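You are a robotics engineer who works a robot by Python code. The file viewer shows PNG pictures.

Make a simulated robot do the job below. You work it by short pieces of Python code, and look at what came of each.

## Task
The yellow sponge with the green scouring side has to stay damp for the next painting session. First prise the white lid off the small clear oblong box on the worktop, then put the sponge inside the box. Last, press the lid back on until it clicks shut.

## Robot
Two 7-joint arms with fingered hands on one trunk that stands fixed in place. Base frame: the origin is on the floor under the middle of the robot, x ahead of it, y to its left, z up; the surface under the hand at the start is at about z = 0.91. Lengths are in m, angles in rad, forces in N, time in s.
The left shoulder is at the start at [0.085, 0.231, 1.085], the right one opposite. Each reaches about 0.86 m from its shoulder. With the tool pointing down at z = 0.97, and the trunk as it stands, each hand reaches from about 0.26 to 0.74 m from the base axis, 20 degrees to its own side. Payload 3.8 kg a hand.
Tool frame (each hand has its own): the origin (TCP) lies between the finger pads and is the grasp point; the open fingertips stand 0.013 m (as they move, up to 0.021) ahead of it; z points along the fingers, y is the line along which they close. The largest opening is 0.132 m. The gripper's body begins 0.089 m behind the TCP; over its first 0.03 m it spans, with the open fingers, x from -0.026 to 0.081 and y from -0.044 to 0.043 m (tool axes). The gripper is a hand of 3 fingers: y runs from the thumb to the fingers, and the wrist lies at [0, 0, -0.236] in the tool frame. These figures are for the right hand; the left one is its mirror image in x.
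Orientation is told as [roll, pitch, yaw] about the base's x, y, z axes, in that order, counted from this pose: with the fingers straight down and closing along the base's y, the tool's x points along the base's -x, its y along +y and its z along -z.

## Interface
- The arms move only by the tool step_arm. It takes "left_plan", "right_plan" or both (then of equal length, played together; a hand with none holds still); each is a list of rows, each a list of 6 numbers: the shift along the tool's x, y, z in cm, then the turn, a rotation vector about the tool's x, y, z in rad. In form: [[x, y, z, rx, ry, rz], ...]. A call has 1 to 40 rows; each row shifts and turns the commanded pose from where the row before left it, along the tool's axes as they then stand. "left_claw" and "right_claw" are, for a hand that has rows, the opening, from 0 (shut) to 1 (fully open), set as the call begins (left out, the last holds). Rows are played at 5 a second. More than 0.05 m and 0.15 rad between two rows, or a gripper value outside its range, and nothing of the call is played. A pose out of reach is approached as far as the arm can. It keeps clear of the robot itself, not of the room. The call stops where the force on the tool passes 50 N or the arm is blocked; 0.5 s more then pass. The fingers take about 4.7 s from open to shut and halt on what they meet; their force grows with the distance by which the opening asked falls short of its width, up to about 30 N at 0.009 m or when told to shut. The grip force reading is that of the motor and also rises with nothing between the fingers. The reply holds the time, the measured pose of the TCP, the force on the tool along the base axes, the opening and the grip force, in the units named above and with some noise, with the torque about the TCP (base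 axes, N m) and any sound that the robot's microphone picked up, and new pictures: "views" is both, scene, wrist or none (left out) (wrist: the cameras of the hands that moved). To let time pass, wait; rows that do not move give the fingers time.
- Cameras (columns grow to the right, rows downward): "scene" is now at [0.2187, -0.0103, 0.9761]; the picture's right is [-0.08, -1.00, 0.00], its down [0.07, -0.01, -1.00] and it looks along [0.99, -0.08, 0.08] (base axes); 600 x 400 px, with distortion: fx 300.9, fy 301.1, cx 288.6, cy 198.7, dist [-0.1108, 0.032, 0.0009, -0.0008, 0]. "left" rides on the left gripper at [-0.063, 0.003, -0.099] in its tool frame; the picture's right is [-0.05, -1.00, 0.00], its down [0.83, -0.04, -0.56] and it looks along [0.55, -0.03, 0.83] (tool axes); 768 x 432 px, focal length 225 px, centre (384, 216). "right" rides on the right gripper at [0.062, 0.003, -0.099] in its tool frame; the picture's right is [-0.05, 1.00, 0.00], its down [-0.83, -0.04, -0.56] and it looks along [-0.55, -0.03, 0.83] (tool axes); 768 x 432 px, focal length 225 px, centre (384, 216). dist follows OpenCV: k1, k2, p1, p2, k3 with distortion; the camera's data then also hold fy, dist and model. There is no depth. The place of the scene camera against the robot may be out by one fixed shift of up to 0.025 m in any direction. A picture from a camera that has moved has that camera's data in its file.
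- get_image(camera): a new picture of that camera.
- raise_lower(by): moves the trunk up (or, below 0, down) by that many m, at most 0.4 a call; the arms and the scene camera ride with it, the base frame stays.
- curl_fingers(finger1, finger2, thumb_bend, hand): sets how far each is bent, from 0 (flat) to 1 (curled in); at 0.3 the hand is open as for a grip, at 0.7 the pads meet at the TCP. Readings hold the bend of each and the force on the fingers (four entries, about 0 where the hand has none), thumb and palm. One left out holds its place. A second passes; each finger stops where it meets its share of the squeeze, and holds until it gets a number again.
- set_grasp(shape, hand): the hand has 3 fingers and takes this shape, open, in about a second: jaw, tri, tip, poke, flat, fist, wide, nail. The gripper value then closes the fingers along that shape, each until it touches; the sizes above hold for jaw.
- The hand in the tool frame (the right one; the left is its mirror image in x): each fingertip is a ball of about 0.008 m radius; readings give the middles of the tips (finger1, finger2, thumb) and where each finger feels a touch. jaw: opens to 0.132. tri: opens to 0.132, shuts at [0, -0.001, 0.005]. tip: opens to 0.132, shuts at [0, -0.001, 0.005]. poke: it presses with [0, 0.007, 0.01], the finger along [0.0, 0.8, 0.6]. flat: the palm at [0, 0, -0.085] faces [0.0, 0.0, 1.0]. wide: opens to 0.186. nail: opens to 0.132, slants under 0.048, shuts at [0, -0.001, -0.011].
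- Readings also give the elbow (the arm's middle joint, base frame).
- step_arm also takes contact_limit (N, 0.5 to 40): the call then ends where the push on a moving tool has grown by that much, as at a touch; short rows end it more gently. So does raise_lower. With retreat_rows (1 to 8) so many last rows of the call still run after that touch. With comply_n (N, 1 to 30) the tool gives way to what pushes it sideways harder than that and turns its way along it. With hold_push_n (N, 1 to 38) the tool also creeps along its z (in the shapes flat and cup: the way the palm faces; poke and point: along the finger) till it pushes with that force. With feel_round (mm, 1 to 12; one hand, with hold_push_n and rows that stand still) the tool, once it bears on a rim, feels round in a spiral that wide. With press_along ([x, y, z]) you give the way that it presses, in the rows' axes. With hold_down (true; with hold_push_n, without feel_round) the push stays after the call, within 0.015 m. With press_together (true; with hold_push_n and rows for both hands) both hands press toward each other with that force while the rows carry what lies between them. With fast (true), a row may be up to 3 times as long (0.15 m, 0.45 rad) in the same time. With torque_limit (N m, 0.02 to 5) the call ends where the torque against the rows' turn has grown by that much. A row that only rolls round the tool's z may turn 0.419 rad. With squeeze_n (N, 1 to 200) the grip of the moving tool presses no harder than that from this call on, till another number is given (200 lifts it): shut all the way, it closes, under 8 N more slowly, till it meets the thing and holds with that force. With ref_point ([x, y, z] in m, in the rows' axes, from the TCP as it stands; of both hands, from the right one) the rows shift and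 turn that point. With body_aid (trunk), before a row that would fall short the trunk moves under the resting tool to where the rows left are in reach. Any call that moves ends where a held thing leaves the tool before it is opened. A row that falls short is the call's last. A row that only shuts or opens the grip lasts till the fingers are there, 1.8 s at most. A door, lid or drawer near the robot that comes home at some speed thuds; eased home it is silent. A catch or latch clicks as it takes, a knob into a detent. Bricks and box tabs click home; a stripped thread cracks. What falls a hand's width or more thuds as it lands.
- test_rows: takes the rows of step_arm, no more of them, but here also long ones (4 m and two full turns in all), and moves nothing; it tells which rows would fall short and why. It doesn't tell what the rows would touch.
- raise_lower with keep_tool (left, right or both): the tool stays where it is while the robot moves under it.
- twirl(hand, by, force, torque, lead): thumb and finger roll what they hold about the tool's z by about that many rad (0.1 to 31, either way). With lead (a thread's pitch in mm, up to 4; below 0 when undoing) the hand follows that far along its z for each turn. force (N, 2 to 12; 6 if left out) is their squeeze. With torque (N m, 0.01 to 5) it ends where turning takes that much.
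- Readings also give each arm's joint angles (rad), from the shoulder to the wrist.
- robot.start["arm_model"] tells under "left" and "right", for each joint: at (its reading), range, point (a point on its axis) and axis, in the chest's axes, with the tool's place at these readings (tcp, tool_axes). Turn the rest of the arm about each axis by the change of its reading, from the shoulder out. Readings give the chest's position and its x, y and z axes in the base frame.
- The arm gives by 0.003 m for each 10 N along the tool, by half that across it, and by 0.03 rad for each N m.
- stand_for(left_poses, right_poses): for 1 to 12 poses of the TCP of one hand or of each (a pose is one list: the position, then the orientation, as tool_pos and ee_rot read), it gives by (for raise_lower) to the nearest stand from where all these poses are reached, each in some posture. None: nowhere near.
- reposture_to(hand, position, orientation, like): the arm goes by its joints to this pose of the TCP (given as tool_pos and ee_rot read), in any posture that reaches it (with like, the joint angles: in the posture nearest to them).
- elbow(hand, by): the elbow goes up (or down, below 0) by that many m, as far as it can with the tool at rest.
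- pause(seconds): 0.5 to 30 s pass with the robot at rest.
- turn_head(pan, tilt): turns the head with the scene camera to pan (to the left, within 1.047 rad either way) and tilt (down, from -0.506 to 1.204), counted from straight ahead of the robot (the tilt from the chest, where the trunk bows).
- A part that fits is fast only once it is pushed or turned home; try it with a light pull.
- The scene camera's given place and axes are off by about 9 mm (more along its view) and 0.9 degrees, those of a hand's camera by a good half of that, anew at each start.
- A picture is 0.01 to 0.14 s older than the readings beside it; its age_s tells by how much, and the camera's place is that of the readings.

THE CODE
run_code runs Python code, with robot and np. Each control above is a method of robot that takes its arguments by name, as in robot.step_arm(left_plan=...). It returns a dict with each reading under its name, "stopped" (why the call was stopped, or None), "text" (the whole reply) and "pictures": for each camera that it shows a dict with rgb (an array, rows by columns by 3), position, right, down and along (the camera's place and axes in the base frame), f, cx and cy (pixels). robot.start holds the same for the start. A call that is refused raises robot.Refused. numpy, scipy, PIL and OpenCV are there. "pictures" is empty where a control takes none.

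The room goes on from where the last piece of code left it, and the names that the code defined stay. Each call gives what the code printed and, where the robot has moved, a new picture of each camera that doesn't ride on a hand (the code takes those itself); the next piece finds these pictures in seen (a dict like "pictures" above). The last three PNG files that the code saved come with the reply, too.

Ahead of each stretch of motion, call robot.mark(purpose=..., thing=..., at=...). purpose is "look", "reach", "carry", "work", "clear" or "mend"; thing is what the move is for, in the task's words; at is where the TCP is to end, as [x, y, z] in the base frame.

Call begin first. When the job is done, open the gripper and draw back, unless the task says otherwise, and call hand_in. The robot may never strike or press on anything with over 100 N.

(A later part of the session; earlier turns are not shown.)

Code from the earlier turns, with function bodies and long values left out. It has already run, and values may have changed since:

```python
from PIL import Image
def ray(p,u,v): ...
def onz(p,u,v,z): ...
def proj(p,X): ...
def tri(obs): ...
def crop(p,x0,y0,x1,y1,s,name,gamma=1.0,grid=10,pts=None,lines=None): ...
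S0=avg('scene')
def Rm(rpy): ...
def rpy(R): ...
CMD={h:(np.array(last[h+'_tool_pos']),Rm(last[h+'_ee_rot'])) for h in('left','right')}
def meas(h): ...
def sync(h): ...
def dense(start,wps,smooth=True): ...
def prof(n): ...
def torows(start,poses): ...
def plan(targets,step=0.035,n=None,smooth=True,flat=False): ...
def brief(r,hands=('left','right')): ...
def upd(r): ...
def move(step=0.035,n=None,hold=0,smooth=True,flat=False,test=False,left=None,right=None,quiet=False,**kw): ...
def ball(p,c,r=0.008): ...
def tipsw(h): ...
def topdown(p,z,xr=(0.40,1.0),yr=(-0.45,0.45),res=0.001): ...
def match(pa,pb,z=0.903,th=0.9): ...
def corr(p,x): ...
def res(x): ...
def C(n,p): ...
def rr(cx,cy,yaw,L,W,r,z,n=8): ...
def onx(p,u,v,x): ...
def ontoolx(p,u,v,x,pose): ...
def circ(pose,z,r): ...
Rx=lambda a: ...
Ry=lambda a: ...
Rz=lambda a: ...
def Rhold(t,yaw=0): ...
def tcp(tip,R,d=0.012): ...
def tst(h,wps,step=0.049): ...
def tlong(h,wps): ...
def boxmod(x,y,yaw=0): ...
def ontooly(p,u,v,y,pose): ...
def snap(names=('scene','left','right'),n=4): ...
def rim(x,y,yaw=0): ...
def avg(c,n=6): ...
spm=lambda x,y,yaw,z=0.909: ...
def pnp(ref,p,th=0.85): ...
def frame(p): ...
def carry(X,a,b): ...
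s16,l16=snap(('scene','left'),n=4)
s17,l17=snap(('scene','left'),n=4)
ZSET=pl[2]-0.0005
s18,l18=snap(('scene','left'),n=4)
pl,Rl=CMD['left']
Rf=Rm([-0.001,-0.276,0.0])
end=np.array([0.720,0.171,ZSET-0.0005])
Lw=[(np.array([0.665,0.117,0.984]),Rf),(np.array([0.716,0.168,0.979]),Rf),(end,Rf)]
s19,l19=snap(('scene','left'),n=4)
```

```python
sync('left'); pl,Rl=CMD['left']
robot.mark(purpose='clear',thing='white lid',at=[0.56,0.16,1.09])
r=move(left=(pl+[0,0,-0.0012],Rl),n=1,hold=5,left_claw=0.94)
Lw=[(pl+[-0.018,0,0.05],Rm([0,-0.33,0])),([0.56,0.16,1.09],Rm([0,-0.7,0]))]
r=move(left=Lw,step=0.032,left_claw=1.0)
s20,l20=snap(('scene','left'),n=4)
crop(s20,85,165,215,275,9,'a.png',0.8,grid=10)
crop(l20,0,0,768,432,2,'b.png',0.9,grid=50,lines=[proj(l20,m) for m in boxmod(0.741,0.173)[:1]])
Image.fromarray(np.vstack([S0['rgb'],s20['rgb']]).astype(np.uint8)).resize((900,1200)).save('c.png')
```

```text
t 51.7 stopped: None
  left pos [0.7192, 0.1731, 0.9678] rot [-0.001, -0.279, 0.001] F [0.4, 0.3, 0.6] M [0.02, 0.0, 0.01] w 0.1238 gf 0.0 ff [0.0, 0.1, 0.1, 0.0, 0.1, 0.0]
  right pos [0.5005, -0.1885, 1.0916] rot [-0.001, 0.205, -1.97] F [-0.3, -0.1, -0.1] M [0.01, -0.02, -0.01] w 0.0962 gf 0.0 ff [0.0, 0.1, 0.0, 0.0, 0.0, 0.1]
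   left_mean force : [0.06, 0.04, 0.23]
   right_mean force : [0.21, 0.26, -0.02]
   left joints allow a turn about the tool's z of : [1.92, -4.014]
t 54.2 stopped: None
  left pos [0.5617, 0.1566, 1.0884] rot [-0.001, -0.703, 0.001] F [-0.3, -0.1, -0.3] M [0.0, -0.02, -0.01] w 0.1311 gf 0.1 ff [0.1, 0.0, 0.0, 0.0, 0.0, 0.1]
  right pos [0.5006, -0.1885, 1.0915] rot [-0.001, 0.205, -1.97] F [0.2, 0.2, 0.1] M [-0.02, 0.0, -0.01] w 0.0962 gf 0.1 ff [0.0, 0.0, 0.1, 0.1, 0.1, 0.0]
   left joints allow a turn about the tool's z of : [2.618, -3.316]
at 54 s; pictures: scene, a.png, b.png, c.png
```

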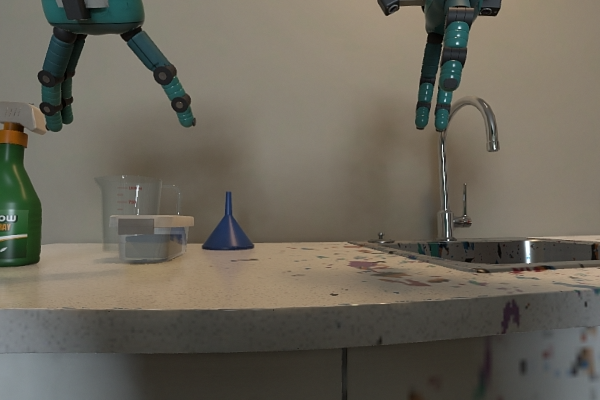

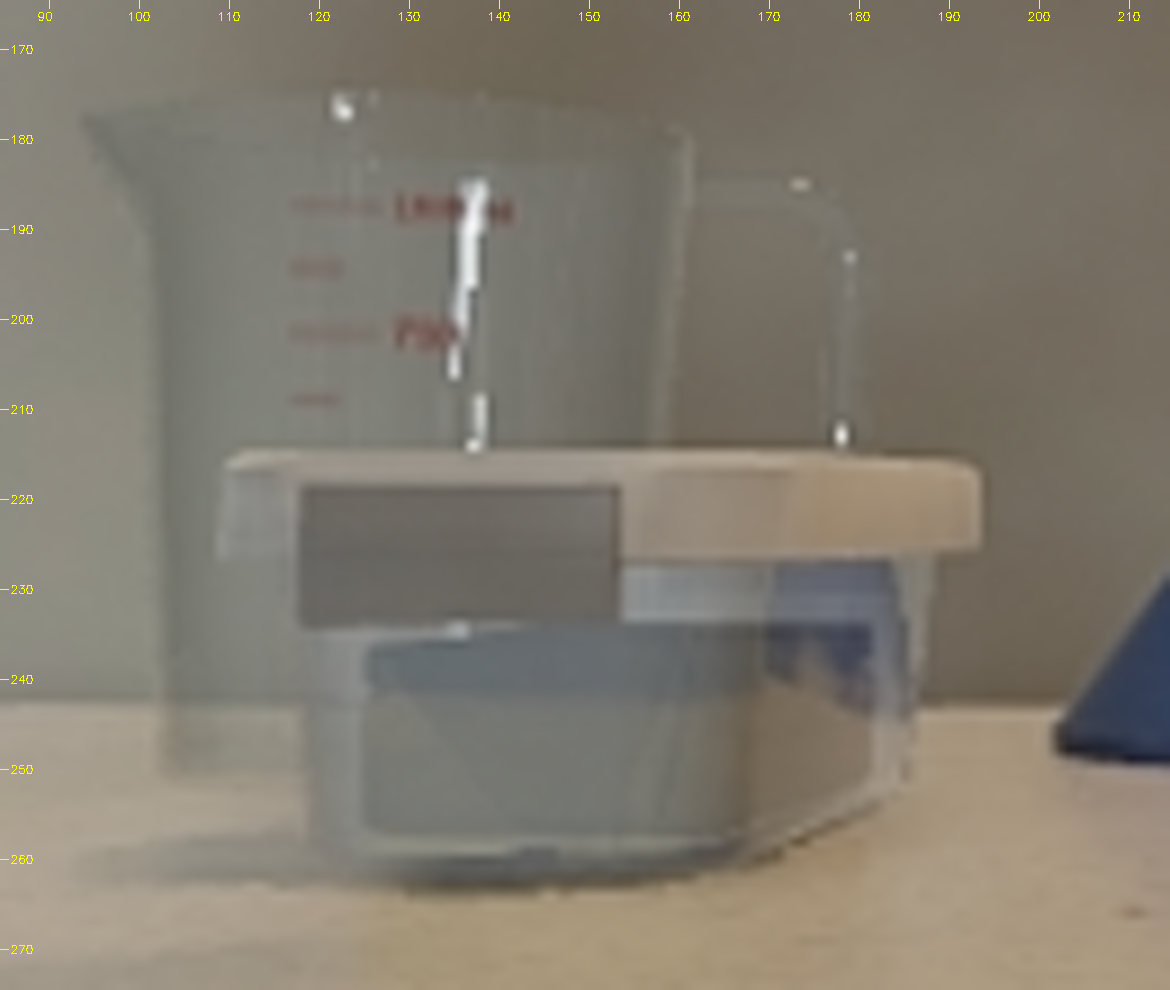

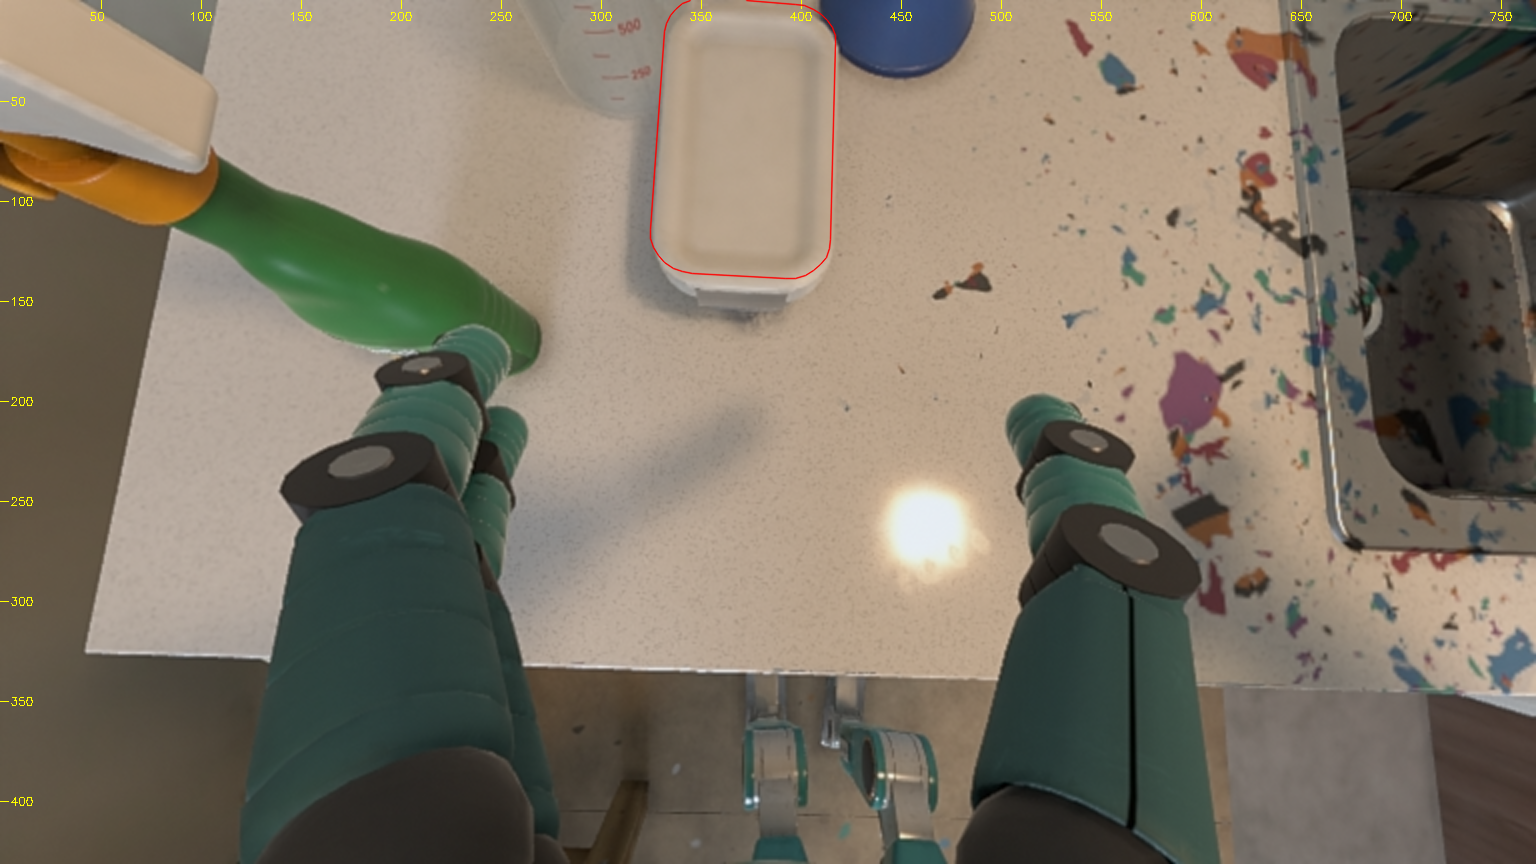

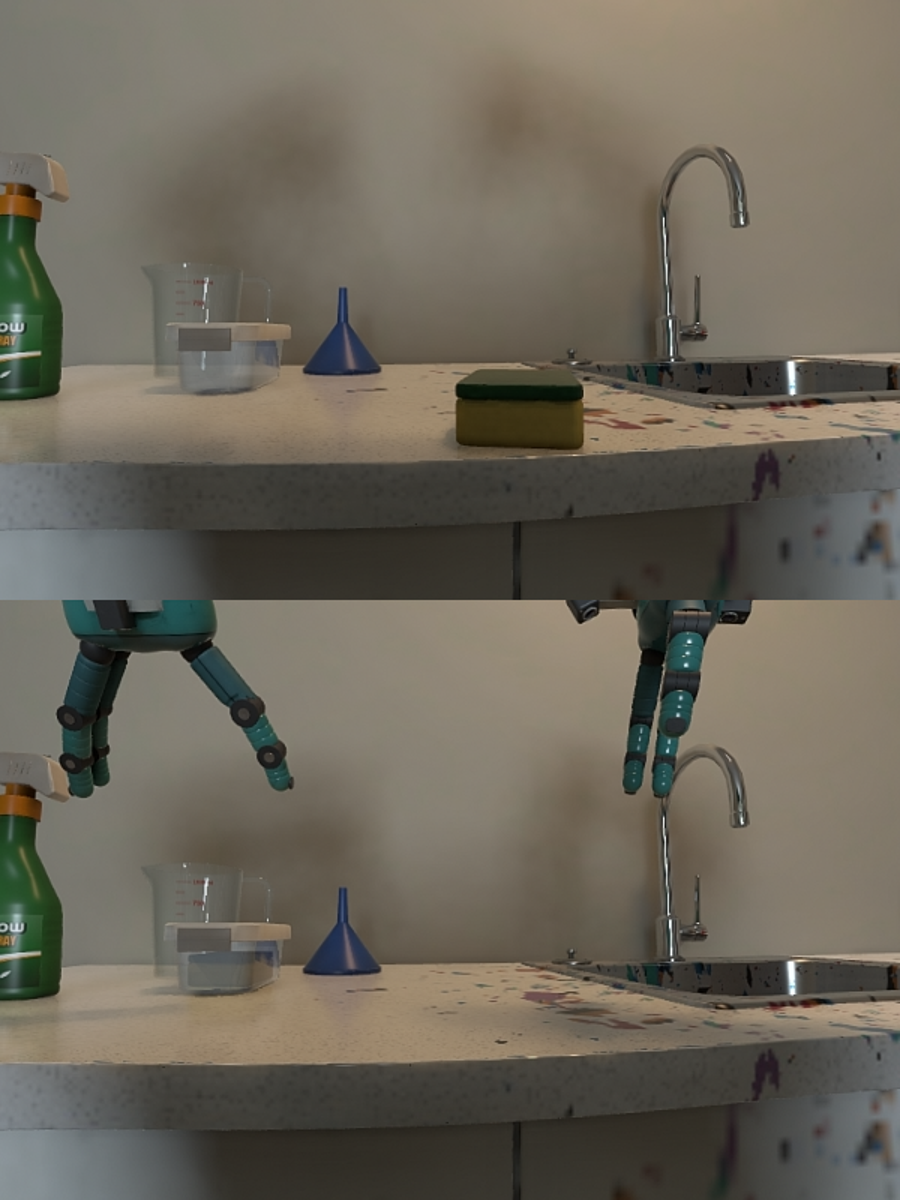

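Request:
hand_in()

```text
Handed in.
```

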